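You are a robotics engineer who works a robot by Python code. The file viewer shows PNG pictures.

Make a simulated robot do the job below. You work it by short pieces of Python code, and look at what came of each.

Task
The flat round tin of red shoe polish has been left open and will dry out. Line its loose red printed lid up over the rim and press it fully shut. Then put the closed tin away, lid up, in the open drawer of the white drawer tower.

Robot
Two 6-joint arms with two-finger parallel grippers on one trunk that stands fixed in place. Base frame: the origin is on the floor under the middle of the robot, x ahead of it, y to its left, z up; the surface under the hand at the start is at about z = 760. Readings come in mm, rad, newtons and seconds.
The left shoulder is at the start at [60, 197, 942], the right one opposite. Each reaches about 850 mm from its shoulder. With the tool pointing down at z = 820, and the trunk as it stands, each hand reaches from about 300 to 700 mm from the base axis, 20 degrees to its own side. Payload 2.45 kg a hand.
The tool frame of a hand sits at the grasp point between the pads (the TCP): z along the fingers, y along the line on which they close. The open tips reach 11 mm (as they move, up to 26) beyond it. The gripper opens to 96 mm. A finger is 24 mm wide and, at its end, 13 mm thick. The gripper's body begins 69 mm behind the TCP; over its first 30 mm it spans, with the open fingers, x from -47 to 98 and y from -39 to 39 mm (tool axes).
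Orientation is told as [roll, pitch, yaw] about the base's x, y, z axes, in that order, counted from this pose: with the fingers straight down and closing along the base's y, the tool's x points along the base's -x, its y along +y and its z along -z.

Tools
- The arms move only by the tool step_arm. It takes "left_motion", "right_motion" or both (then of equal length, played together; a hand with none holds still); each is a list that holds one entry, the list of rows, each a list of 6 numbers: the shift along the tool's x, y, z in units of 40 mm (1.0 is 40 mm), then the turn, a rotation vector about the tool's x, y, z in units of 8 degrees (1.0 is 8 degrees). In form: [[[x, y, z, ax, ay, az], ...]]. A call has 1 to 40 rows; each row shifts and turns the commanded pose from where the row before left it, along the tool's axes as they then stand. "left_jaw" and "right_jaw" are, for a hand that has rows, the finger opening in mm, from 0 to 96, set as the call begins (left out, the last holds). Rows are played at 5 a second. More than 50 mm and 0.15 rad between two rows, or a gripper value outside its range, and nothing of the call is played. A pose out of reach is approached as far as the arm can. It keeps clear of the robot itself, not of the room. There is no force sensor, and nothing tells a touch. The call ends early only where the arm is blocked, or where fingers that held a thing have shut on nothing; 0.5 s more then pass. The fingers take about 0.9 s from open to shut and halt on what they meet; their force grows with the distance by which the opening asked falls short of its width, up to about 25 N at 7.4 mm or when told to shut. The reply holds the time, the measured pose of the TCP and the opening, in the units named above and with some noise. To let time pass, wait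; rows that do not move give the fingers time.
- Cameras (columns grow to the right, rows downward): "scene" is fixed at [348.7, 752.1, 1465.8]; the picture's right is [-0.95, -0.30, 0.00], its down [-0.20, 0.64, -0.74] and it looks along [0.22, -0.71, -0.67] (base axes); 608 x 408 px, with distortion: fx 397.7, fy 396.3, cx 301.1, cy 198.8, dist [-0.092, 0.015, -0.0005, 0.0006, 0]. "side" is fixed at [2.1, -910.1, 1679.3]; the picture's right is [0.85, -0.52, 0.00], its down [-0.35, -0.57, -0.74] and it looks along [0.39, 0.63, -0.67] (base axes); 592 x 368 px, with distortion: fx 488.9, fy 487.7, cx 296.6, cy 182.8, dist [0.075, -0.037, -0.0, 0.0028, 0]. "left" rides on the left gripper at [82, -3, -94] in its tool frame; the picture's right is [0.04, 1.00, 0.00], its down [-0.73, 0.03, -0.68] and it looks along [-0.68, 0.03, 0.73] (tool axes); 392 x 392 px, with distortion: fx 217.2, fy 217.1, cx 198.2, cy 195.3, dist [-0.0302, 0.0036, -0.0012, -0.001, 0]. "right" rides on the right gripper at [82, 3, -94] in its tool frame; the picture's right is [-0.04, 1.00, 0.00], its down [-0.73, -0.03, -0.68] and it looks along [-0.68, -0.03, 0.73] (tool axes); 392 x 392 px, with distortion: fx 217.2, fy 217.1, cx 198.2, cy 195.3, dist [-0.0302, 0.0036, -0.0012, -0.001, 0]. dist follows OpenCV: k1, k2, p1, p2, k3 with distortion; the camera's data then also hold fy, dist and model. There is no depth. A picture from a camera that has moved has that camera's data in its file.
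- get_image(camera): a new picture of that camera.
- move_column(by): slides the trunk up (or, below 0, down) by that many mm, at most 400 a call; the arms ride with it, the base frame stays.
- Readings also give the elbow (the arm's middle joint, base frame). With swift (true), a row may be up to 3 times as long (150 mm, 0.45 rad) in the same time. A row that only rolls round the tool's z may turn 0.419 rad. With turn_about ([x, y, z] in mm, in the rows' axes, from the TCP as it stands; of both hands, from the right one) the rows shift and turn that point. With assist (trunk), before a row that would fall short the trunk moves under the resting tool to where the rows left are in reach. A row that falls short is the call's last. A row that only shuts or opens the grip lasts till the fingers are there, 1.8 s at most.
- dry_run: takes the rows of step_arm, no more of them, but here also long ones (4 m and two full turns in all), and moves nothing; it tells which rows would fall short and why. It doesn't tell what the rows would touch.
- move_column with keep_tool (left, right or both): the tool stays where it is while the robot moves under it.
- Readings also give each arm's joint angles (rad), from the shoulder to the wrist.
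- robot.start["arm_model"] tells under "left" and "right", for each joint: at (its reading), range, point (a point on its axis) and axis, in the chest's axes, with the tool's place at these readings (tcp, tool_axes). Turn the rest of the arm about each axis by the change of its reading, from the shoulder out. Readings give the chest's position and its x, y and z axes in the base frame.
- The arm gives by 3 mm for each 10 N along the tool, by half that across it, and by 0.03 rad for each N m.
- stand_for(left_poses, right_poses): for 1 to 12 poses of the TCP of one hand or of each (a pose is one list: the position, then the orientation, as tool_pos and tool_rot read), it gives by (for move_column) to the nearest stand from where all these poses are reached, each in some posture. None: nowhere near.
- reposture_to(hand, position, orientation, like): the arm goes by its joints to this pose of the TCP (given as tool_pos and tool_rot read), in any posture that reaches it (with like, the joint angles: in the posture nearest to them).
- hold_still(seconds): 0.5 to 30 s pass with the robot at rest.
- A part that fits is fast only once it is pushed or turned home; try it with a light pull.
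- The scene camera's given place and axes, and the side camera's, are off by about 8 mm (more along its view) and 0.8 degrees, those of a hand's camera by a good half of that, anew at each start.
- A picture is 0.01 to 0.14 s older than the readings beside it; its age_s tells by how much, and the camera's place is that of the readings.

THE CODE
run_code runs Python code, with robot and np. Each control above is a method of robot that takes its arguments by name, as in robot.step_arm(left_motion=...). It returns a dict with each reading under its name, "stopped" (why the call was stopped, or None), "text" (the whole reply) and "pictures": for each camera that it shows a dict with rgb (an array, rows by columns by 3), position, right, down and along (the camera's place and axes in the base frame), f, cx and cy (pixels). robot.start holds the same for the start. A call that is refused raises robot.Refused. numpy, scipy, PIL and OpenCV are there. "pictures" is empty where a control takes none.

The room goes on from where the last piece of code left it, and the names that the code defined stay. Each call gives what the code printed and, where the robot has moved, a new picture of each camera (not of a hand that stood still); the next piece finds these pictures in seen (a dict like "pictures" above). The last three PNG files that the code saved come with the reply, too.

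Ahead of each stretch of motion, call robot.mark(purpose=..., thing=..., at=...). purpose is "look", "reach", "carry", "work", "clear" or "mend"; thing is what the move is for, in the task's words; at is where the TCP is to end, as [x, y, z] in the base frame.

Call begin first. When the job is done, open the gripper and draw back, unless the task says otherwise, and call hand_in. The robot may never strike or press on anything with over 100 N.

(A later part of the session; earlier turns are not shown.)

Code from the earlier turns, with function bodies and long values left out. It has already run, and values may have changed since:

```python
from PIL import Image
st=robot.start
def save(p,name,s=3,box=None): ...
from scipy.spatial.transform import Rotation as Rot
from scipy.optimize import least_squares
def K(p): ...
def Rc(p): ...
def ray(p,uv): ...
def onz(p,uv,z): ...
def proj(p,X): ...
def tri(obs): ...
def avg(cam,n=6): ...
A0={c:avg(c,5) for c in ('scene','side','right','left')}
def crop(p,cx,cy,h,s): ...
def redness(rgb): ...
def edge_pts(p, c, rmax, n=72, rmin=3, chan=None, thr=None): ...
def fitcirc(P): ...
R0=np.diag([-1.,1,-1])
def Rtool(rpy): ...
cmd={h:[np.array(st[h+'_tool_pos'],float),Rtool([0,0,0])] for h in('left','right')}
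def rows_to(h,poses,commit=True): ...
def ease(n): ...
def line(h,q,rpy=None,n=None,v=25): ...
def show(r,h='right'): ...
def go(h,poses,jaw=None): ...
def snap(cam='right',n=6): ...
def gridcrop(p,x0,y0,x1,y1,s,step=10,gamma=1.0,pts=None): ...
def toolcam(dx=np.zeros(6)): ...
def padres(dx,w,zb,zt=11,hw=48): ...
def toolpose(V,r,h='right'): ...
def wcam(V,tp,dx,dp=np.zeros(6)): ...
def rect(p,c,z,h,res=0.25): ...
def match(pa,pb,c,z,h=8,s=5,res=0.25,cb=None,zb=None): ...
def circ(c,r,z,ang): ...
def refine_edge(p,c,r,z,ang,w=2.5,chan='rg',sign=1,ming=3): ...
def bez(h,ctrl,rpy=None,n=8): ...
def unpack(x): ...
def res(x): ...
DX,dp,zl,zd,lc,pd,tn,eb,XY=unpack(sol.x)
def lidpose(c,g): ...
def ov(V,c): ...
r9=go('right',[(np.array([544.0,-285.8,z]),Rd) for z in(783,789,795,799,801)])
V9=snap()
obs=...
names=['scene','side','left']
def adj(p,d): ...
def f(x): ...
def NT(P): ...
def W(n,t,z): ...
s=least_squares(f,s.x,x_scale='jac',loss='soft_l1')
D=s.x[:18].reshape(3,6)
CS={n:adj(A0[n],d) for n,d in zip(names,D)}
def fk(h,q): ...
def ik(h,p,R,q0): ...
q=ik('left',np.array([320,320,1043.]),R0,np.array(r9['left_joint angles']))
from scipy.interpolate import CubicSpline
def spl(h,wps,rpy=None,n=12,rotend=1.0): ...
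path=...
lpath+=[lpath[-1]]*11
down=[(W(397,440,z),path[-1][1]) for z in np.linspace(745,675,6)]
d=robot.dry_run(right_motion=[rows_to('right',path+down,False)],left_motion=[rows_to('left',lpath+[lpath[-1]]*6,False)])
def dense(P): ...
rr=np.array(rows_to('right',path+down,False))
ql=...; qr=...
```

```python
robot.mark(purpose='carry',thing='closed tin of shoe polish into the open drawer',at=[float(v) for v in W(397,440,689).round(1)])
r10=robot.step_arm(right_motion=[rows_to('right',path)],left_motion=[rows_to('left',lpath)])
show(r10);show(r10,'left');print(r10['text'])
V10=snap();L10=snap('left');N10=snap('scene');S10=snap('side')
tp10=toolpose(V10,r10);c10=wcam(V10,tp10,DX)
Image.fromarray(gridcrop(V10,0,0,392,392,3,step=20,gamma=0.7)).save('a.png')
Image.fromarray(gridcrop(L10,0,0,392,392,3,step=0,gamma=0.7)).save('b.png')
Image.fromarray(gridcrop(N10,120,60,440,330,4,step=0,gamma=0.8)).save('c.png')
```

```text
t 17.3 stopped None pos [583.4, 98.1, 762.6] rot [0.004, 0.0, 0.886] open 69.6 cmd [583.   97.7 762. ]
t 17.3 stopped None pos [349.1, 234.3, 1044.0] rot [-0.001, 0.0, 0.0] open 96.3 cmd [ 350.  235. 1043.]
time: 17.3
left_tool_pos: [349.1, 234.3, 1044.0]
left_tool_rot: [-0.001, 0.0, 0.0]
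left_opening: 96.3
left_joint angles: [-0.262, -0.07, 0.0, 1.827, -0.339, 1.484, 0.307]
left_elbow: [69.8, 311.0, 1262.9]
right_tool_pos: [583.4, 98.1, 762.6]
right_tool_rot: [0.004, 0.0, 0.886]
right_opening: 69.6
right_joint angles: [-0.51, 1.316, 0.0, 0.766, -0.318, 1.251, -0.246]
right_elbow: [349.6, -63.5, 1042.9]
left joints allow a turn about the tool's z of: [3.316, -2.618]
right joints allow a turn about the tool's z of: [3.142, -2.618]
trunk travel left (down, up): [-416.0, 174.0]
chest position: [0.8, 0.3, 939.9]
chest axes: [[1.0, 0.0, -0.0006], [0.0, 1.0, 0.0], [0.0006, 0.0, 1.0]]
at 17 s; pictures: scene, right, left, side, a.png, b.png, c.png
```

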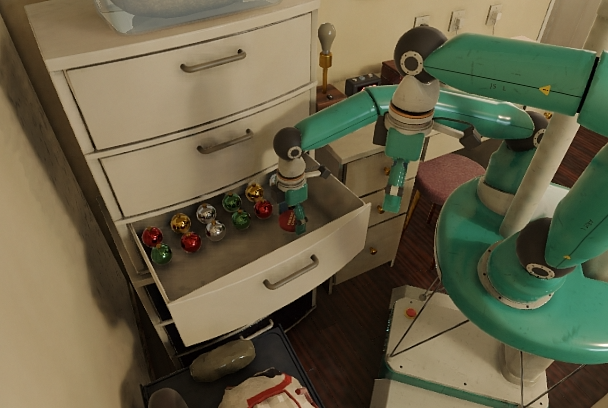

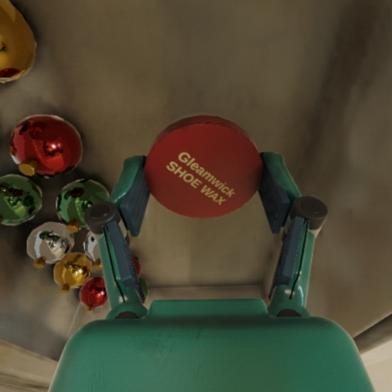

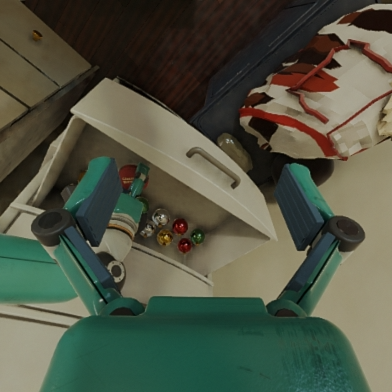

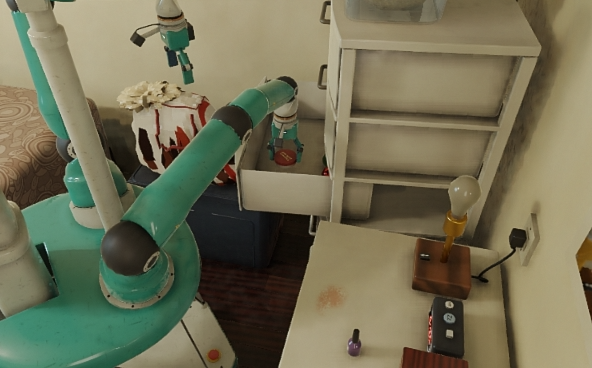

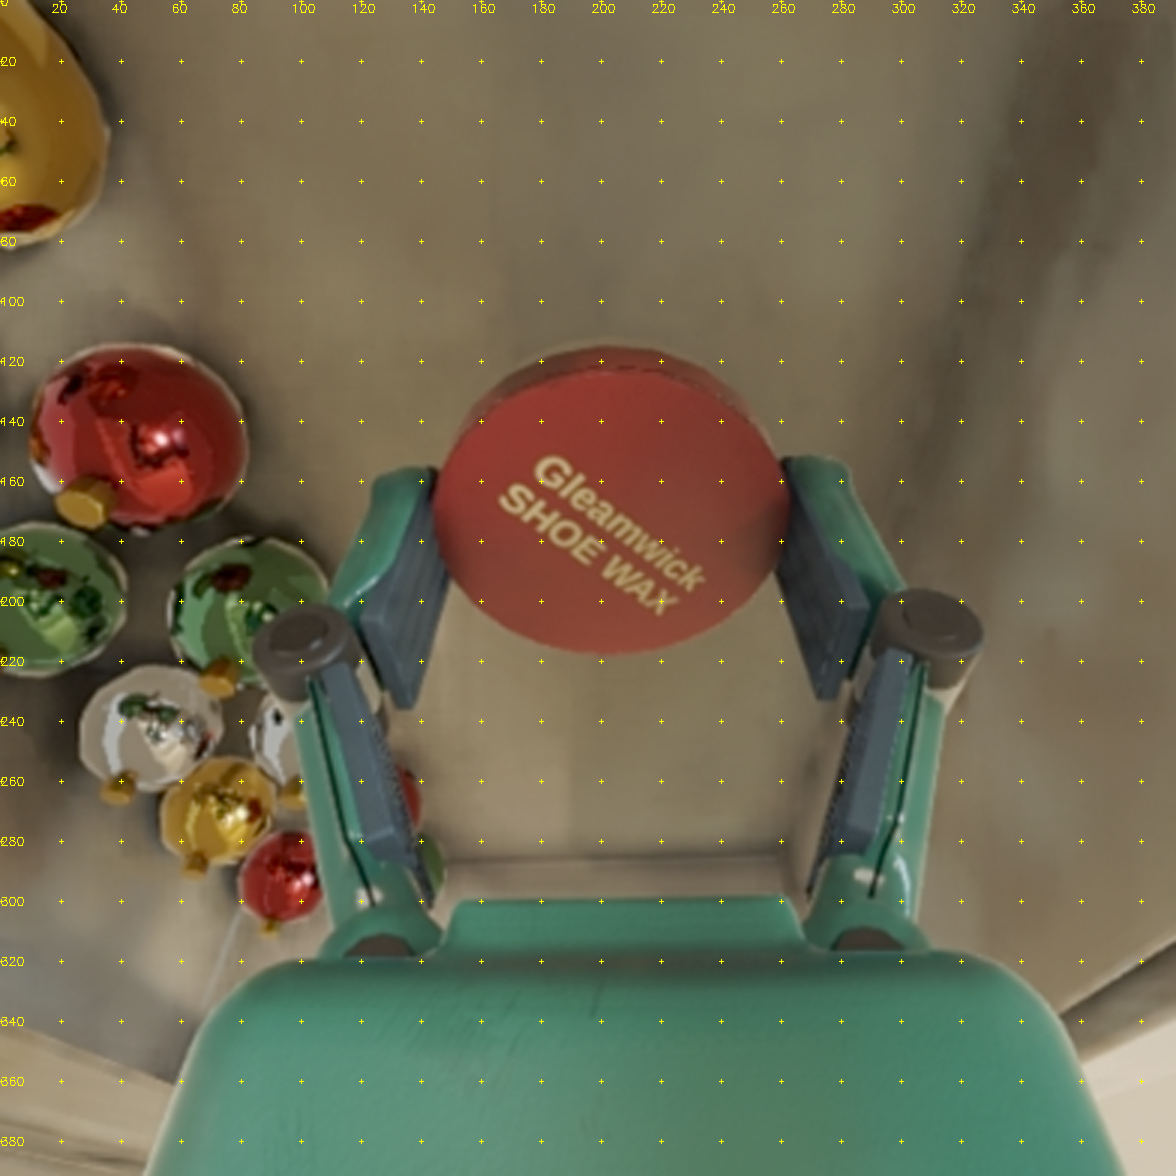

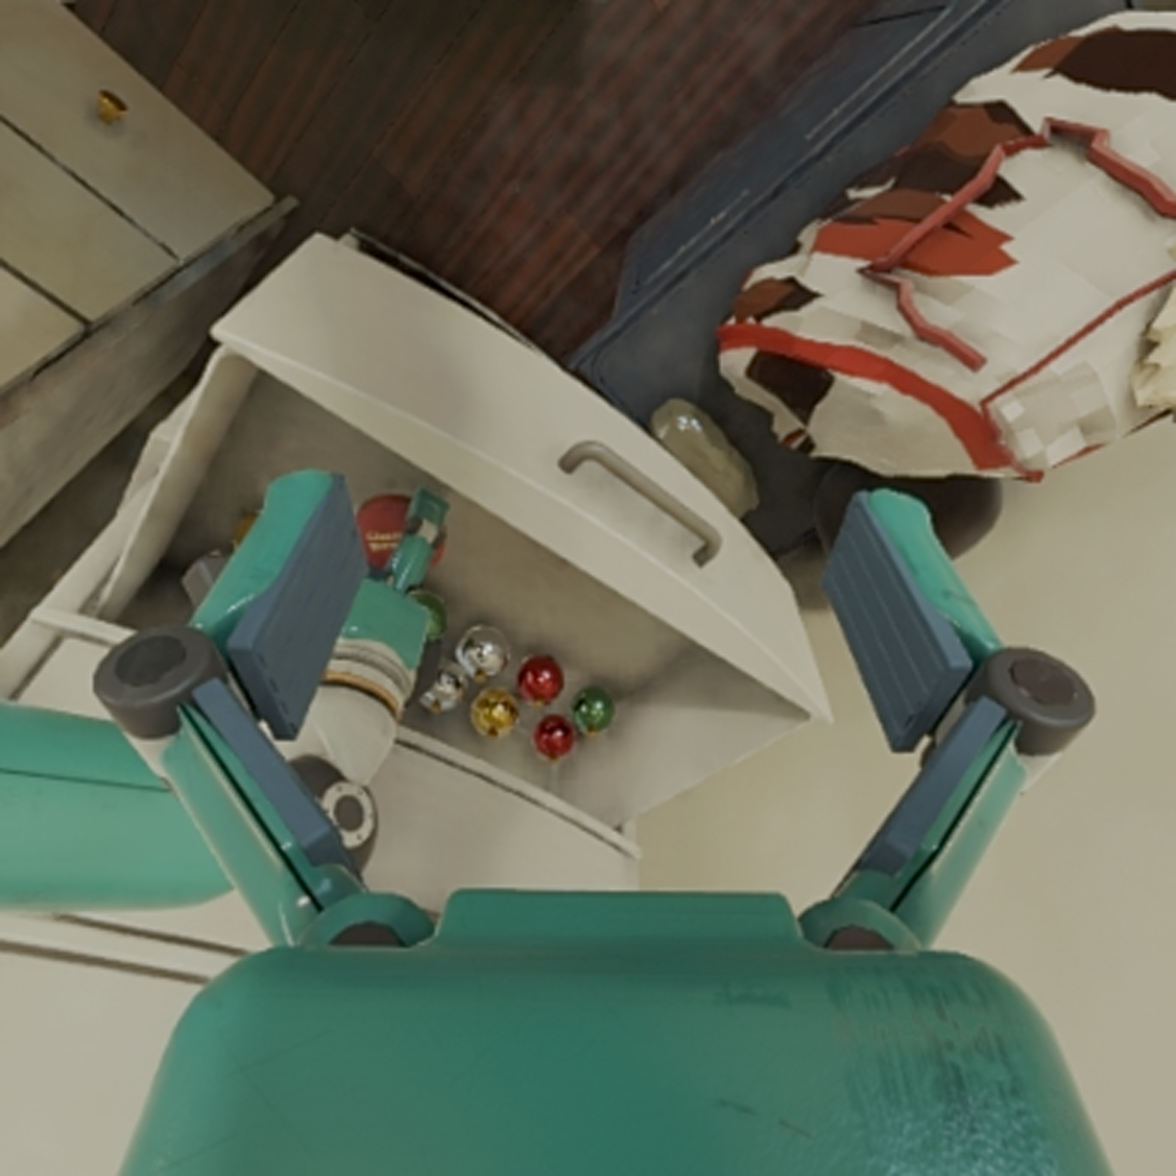

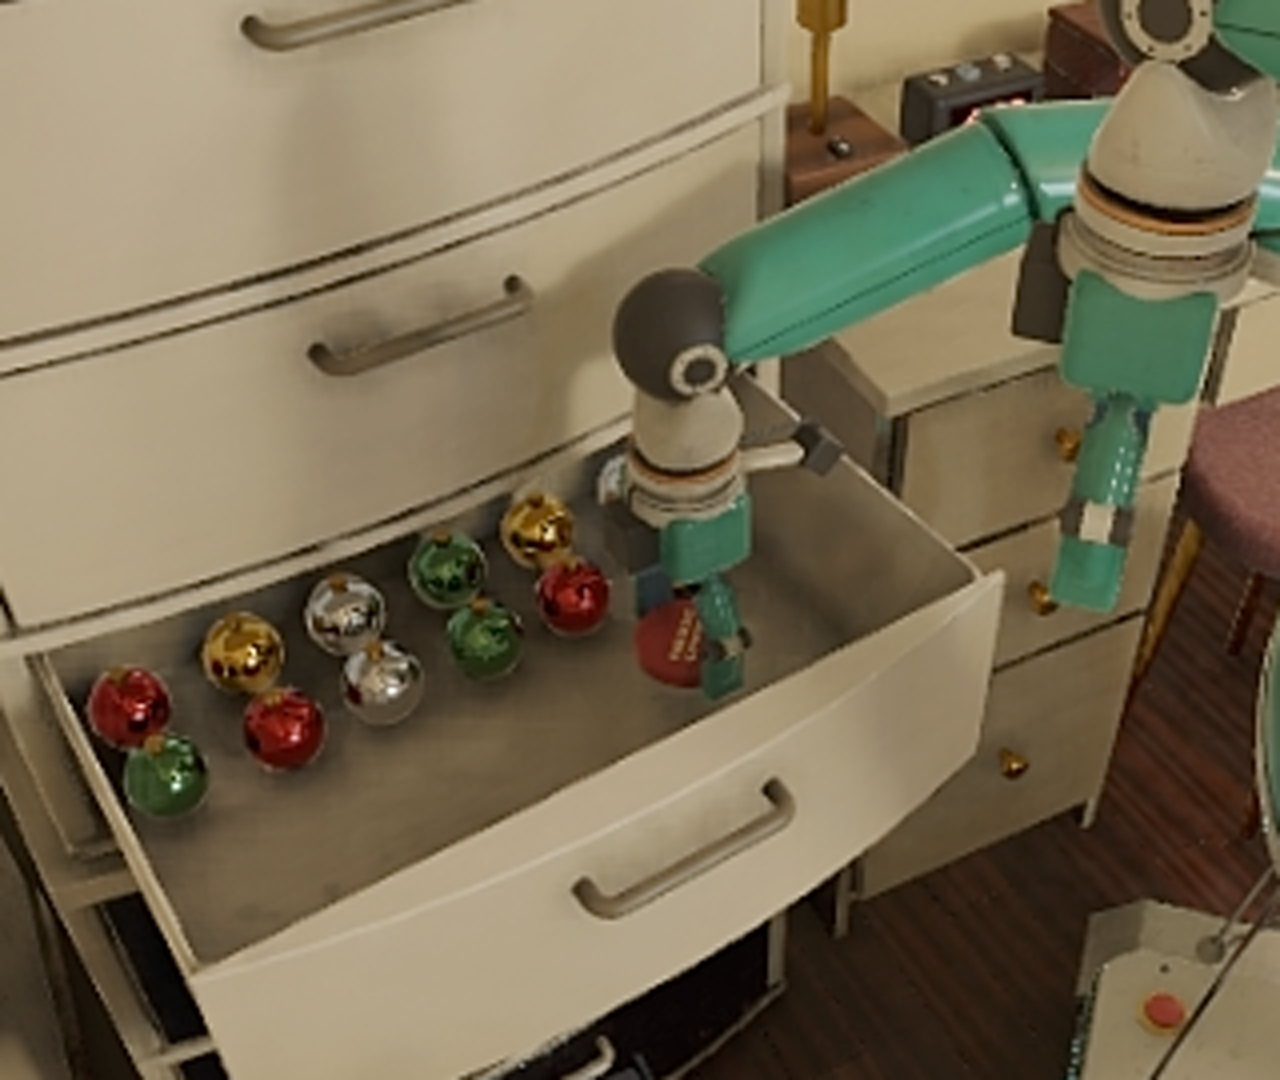

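```python
def sphere(p,uv):
    d=ray(p,np.array(uv)/3-0.33);a=np.linalg.lstsq(d,np.ones(len(d)),rcond=None)[0];ang=np.arccos(1/np.linalg.norm(a));a/=np.linalg.norm(a)
    return proj(p,p['position']+100*a)[0],ang
for name,uv,o in(('red1',[(29,440),(130,343),(248,440),(150,533),(60,368),(215,375),(225,500)],obs['red1']),
                 ('silverB',[(80,735),(160,665),(222,715),(105,685),(100,775),(200,677)],{'scene':np.array((515,533))/2.5-0.3,'left':np.array((640,631))/3-0.33}),
                 ('goldB',[(161,815),(225,757),(275,805),(220,864),(180,772)],{'scene':np.array((451,558))/2.5-0.3,'left':np.array((687,662))/3-0.33})):
    c,ang=sphere(c10,uv);X,e=tri([(c10,c)]+[(CS[k],v) for k,v in o.items()]);rad=np.linalg.norm(X-c10['position'])*np.sin(ang)
    print(name,NT(X),e,'r',rad.round(1),'floor',(X[2]-rad).round(1))
print('floor edges',NT(onz(c10,[(200,286),(350,40),(315,130),(266,280)],657)))
def stretch(im):
    f=im.astype(float);lo,hi=np.percentile(f,[1,99]);return np.clip((f-lo)/(hi-lo)*255,0,255).astype(np.uint8)
Image.fromarray(np.vstack([stretch(gridcrop(V,150,100,260,145,10,step=0)) for V in(V9,V10)])).save('a.png')
Image.fromarray(gridcrop(S10,255,115,320,180,12,step=0,gamma=0.8)).save('b.png')
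```

```text
red1 [[532.5 446.7 685.9]] [array([-1.1, -0.2]), array([0.2, 0.3]), array([0.1, 0.2])] r 26.8 floor 659.1
silverB [[605.1 589.5 684.7]] [array([0.4, 0.6]), array([0.3, 0.5]), array([-0.5,  0.4])] r 27.1 floor 657.7
goldB [[609.5 663.9 683.3]] [array([ 0.7, -0.4]), array([0.4, 0.4]), array([-0.3,  0.8])] r 27.0 floor 656.3
floor edges [[414.1 792.  657. ]
 [281.1 385.8 657. ]
 [285.9 459.  657. ]
 [283.1 774.4 657. ]]
at 17 s; pictures: a.png, b.png
```

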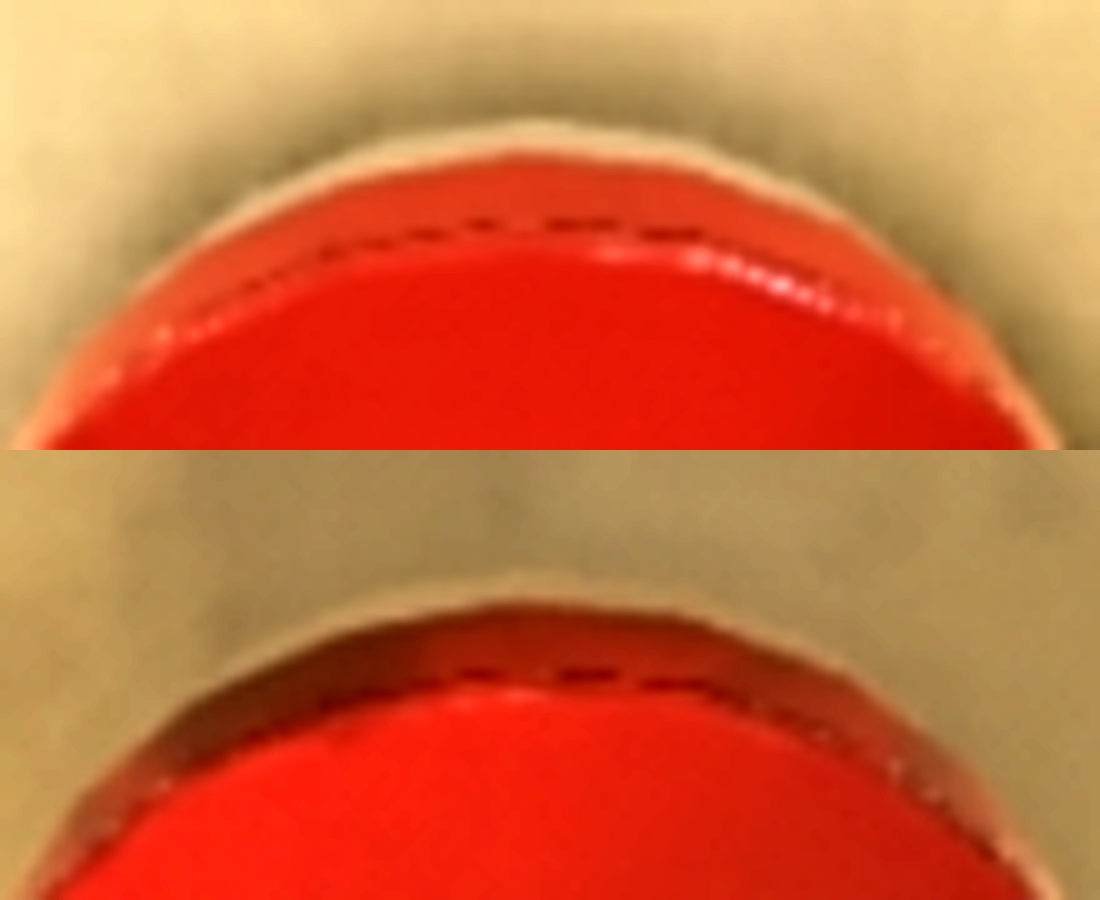

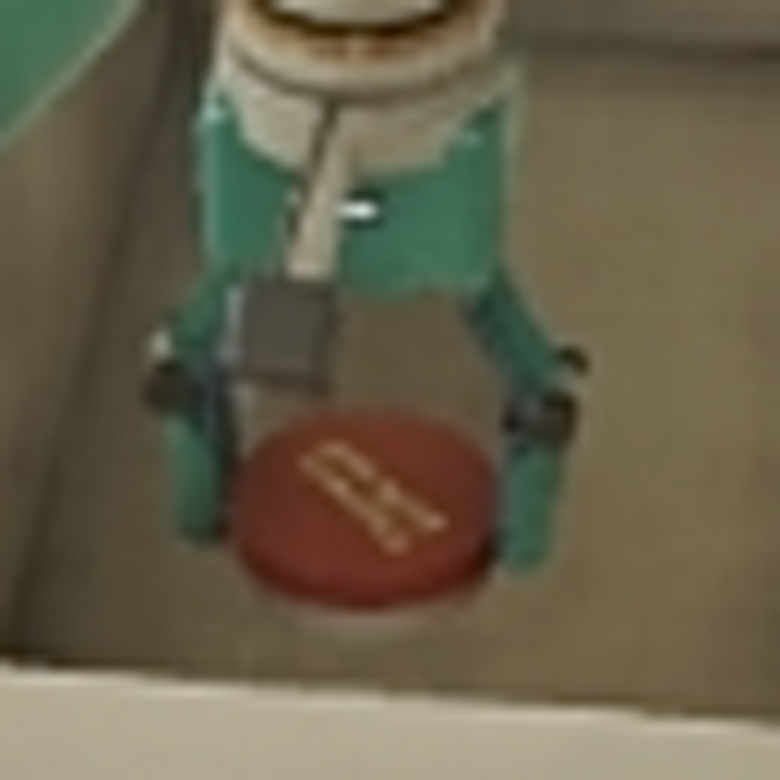

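```python
Rd=cmd['right'][1]
r11=go('right',[(W(397,440,z),Rd) for z in(754,739,722,707,697,691,687)])
V11=snap();tp11=toolpose(V11,r11);c11=wcam(V11,tp11,DX);print(tp11[0])
Image.fromarray(gridcrop(V11,0,0,392,392,3,step=0,gamma=0.7)).save('a.png')
```

```text
t 19.1 stopped None pos [585.0, 98.8, 691.2] rot [0.0, 0.001, 0.888] open 69.6 cmd [584.3  99.2 687. ]
[584.3235  98.6072 690.7269]
at 19 s; pictures: scene, right, side, a.png
```

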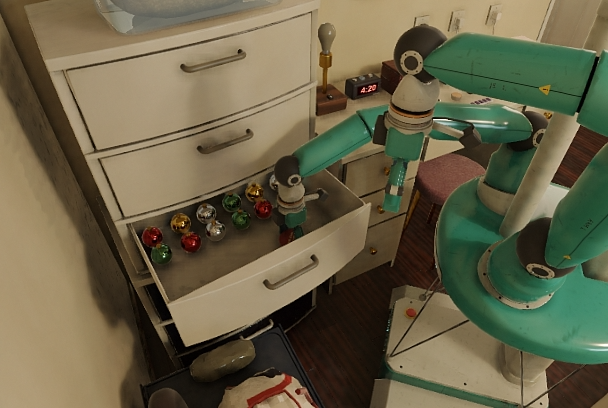

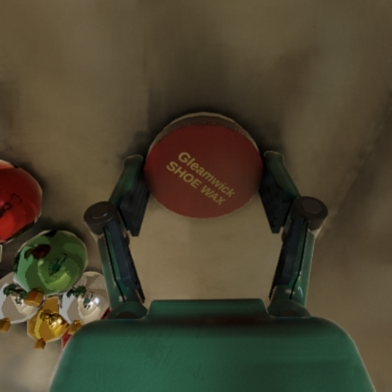

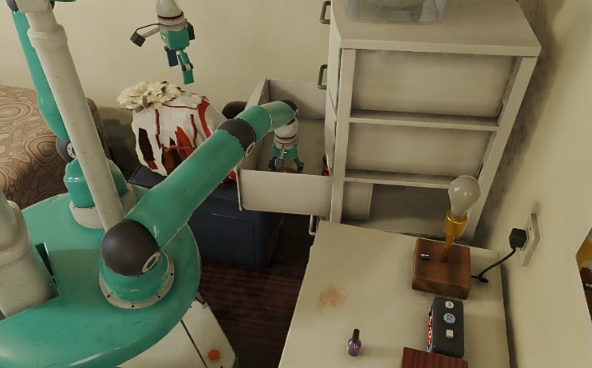

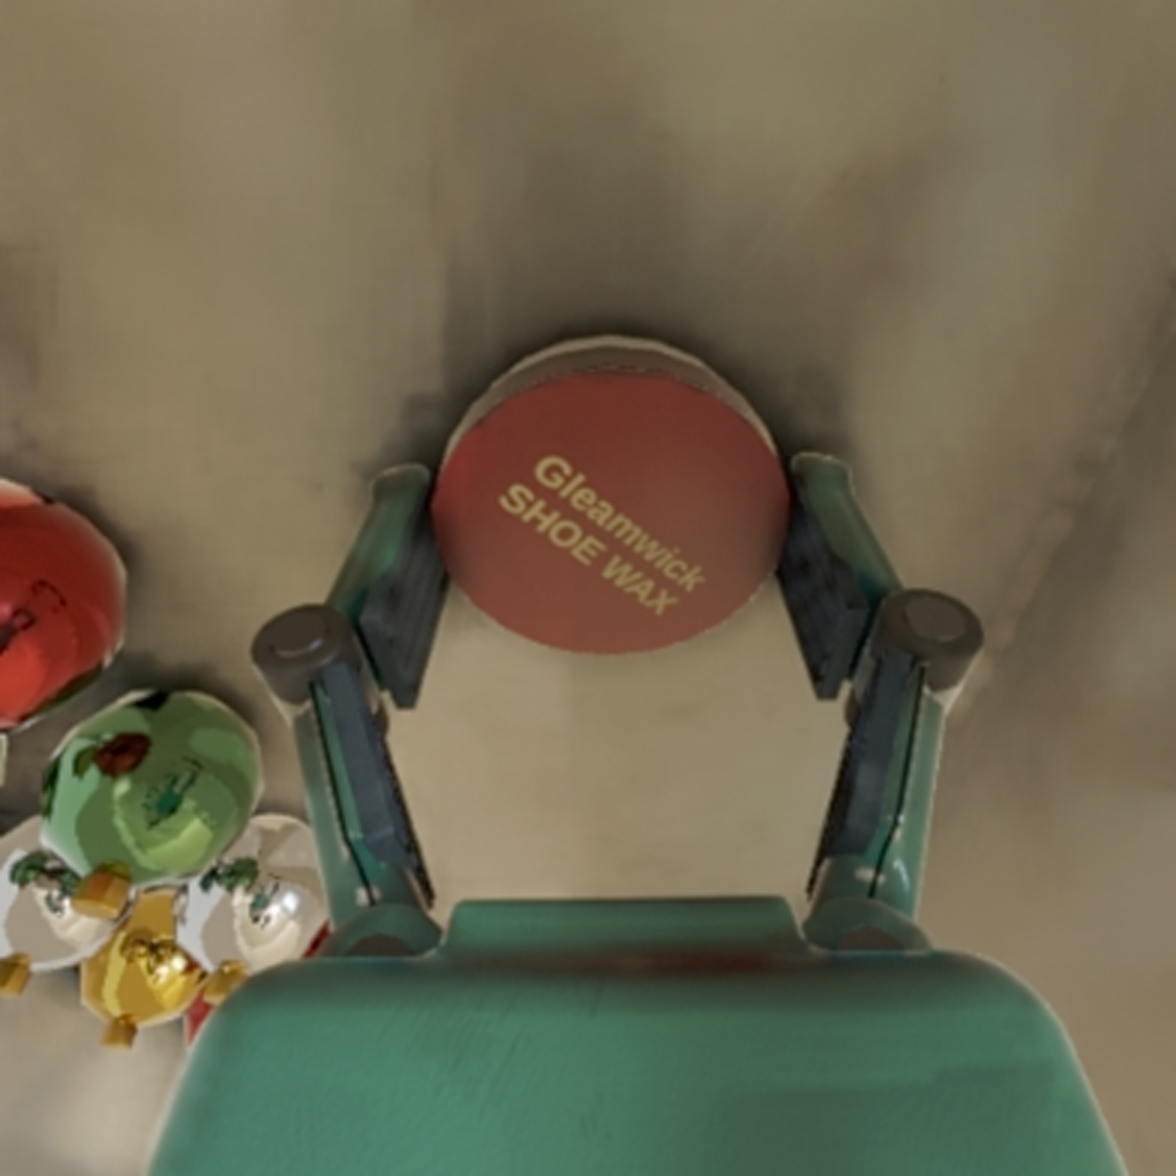

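```python
back=spl('right',[W(397,440,725),W(397,438,765),W(394,420,825),W(388,385,875),W(380,340,910)],n=11)
d=robot.dry_run(right_motion=[rows_to('right',back,False)]);print(d['text'])
assert 'every row' in d['text']
robot.mark(purpose='clear',thing='closed tin of shoe polish',at=[float(v) for v in back[-1][0].round(1)])
r12=go('right',[(W(397,440,689),Rd)],jaw=88)
assert r12['right_opening']>82
r13=go('right',back)
V13=snap();tp13=toolpose(V13,r13);c13=wcam(V13,tp13,DX);L13=snap('left');N13=snap('scene');S13=snap('side')
u,v=proj(c13,W(397,440,680))[0].astype(int);u2,v2=proj(L13,W(397,440,680))[0].astype(int)
Image.fromarray(np.hstack([stretch(crop(V13,u,v,40,9)),stretch(crop(L13,u2,v2,30,12))])).save('a.png')
Image.fromarray(np.vstack([gridcrop(A0['scene'],100,20,520,330,3,step=0),gridcrop(N13,100,20,520,330,3,step=0)])).save('b.png')
```

```text
every row is in reach
t 19.8 stopped None pos [583.3, 99.7, 690.7] rot [0.0, 0.001, 0.888] open 88.0 cmd [584.3  99.2 689. ]
t 22.4 stopped None pos [508.8, 30.9, 912.2] rot [0.0, -0.001, 0.888] open 88.0 cmd [508.9  31.3 910. ]
at 22 s; pictures: scene, right, side, a.png, b.png
```

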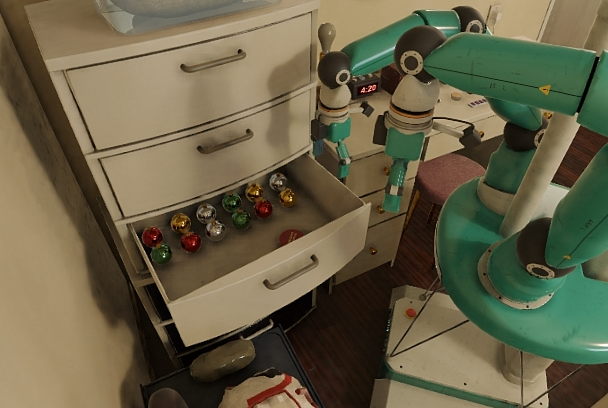

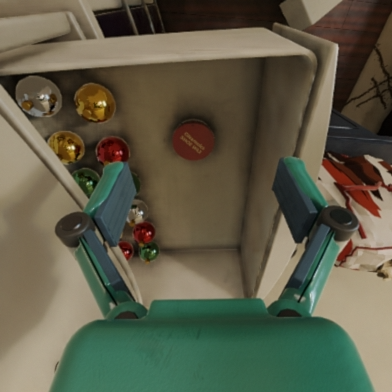

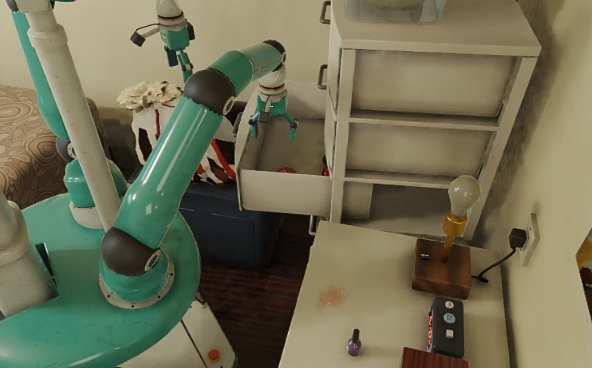

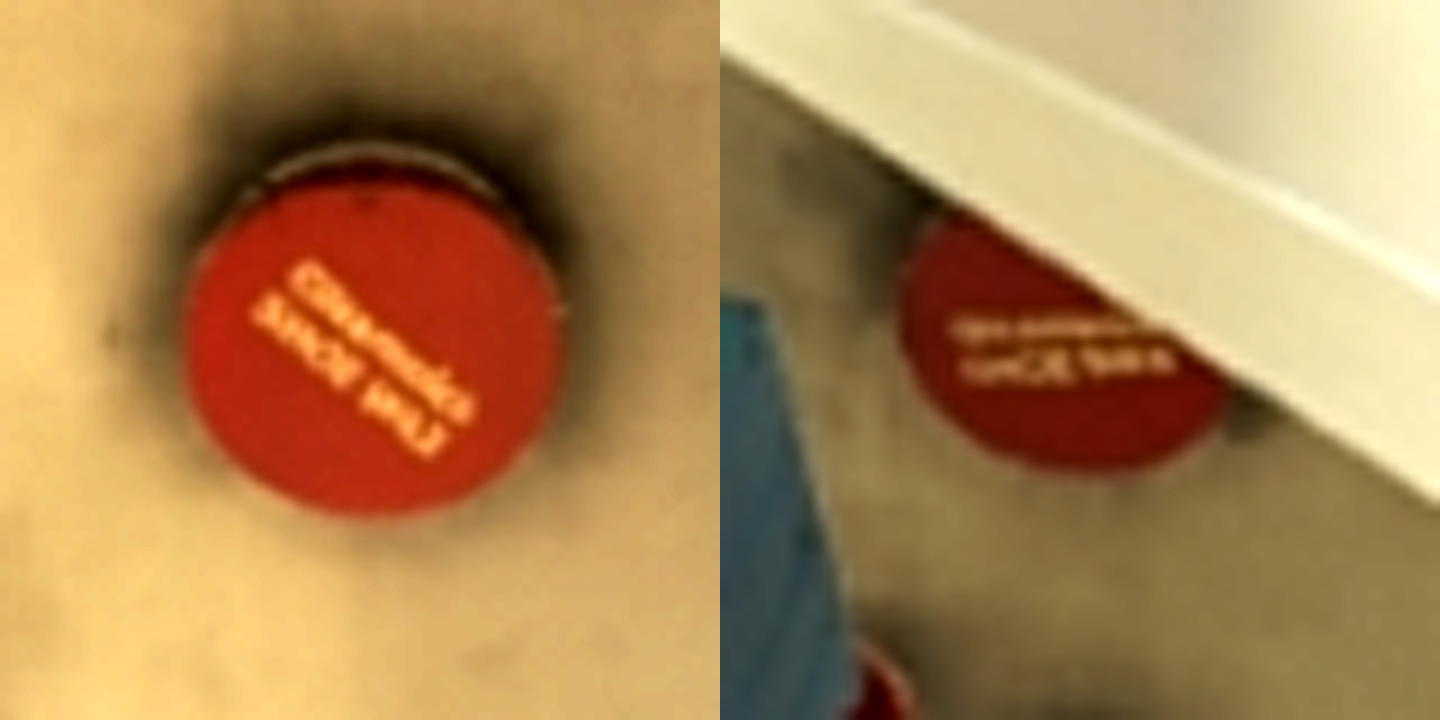

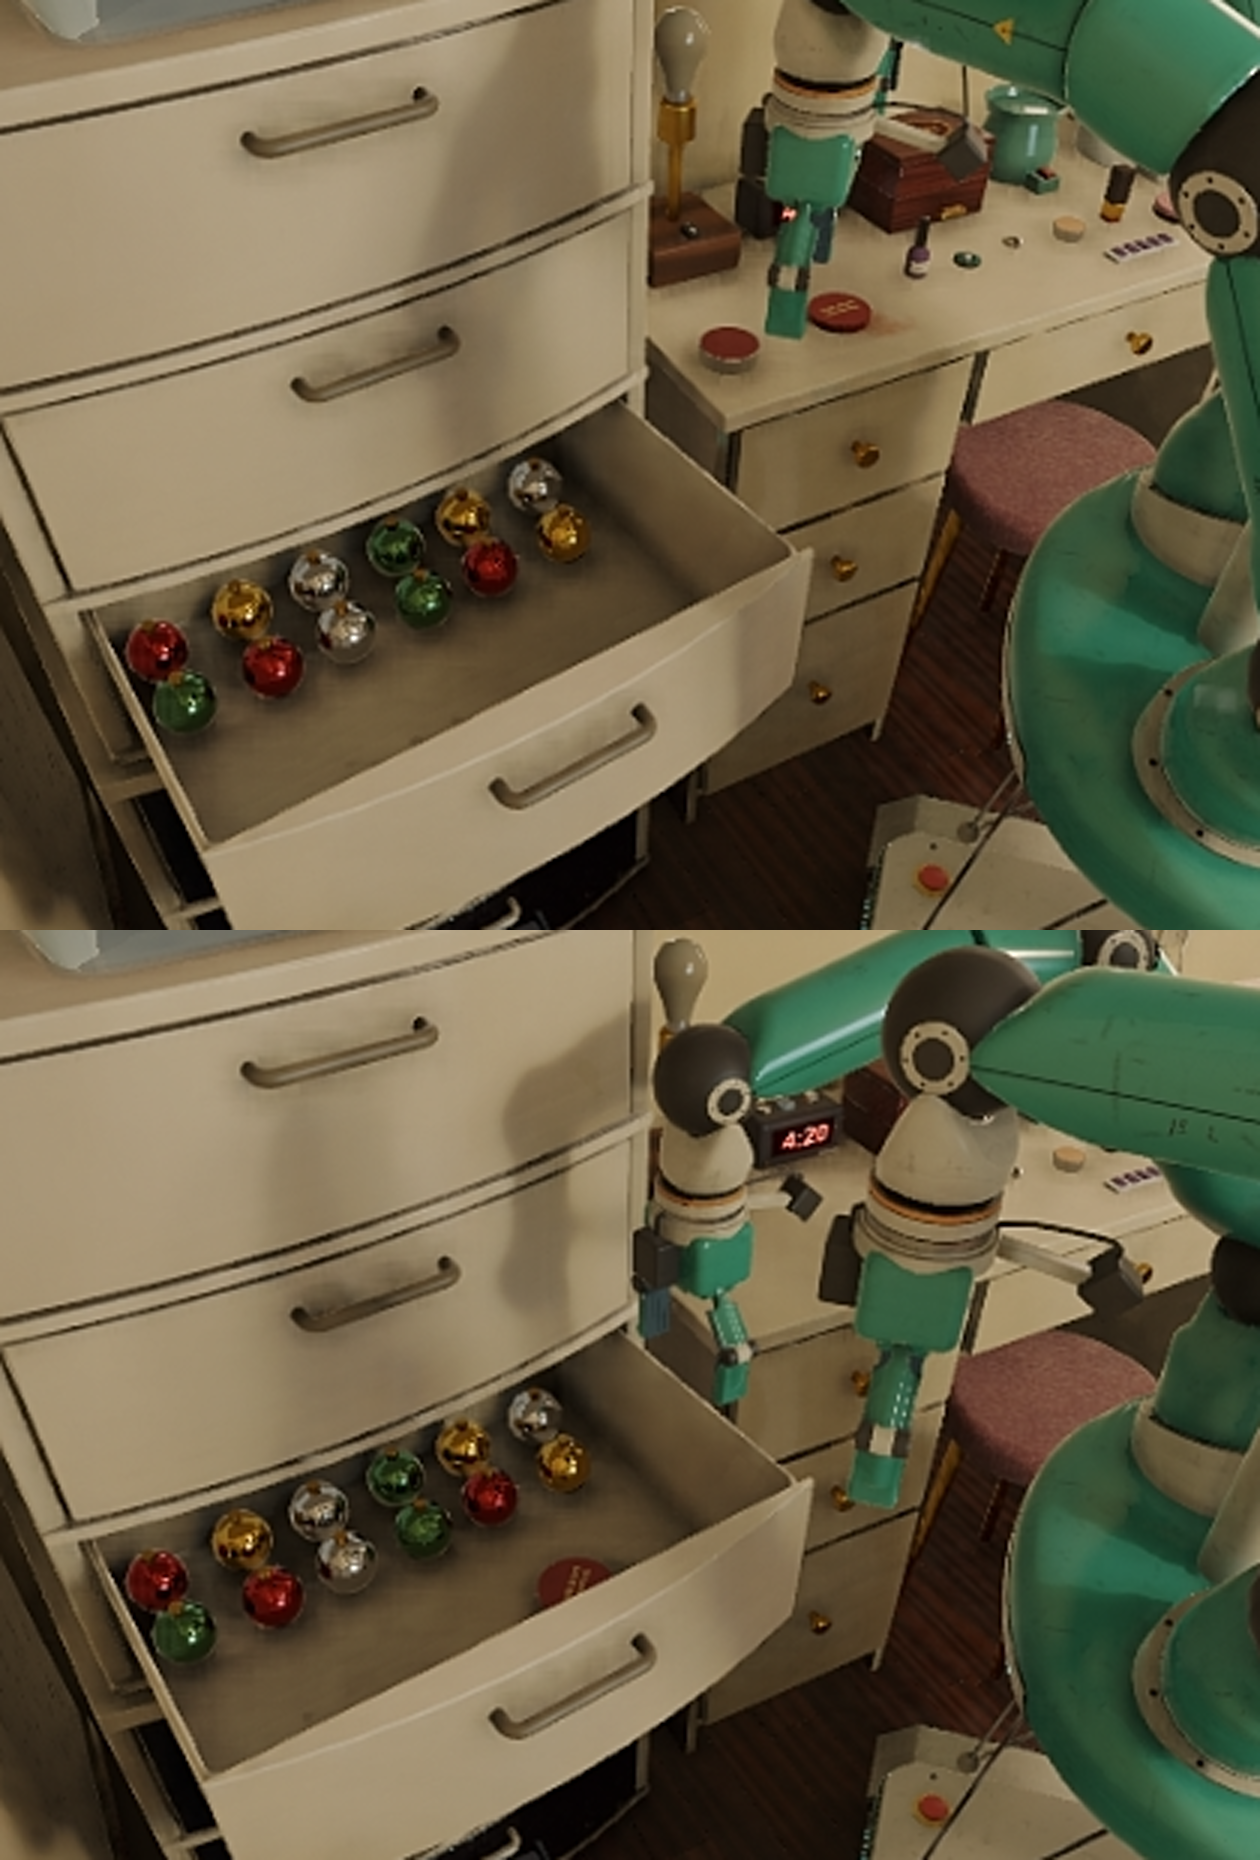

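Request:
hand_in()

```text
Handed in.
```

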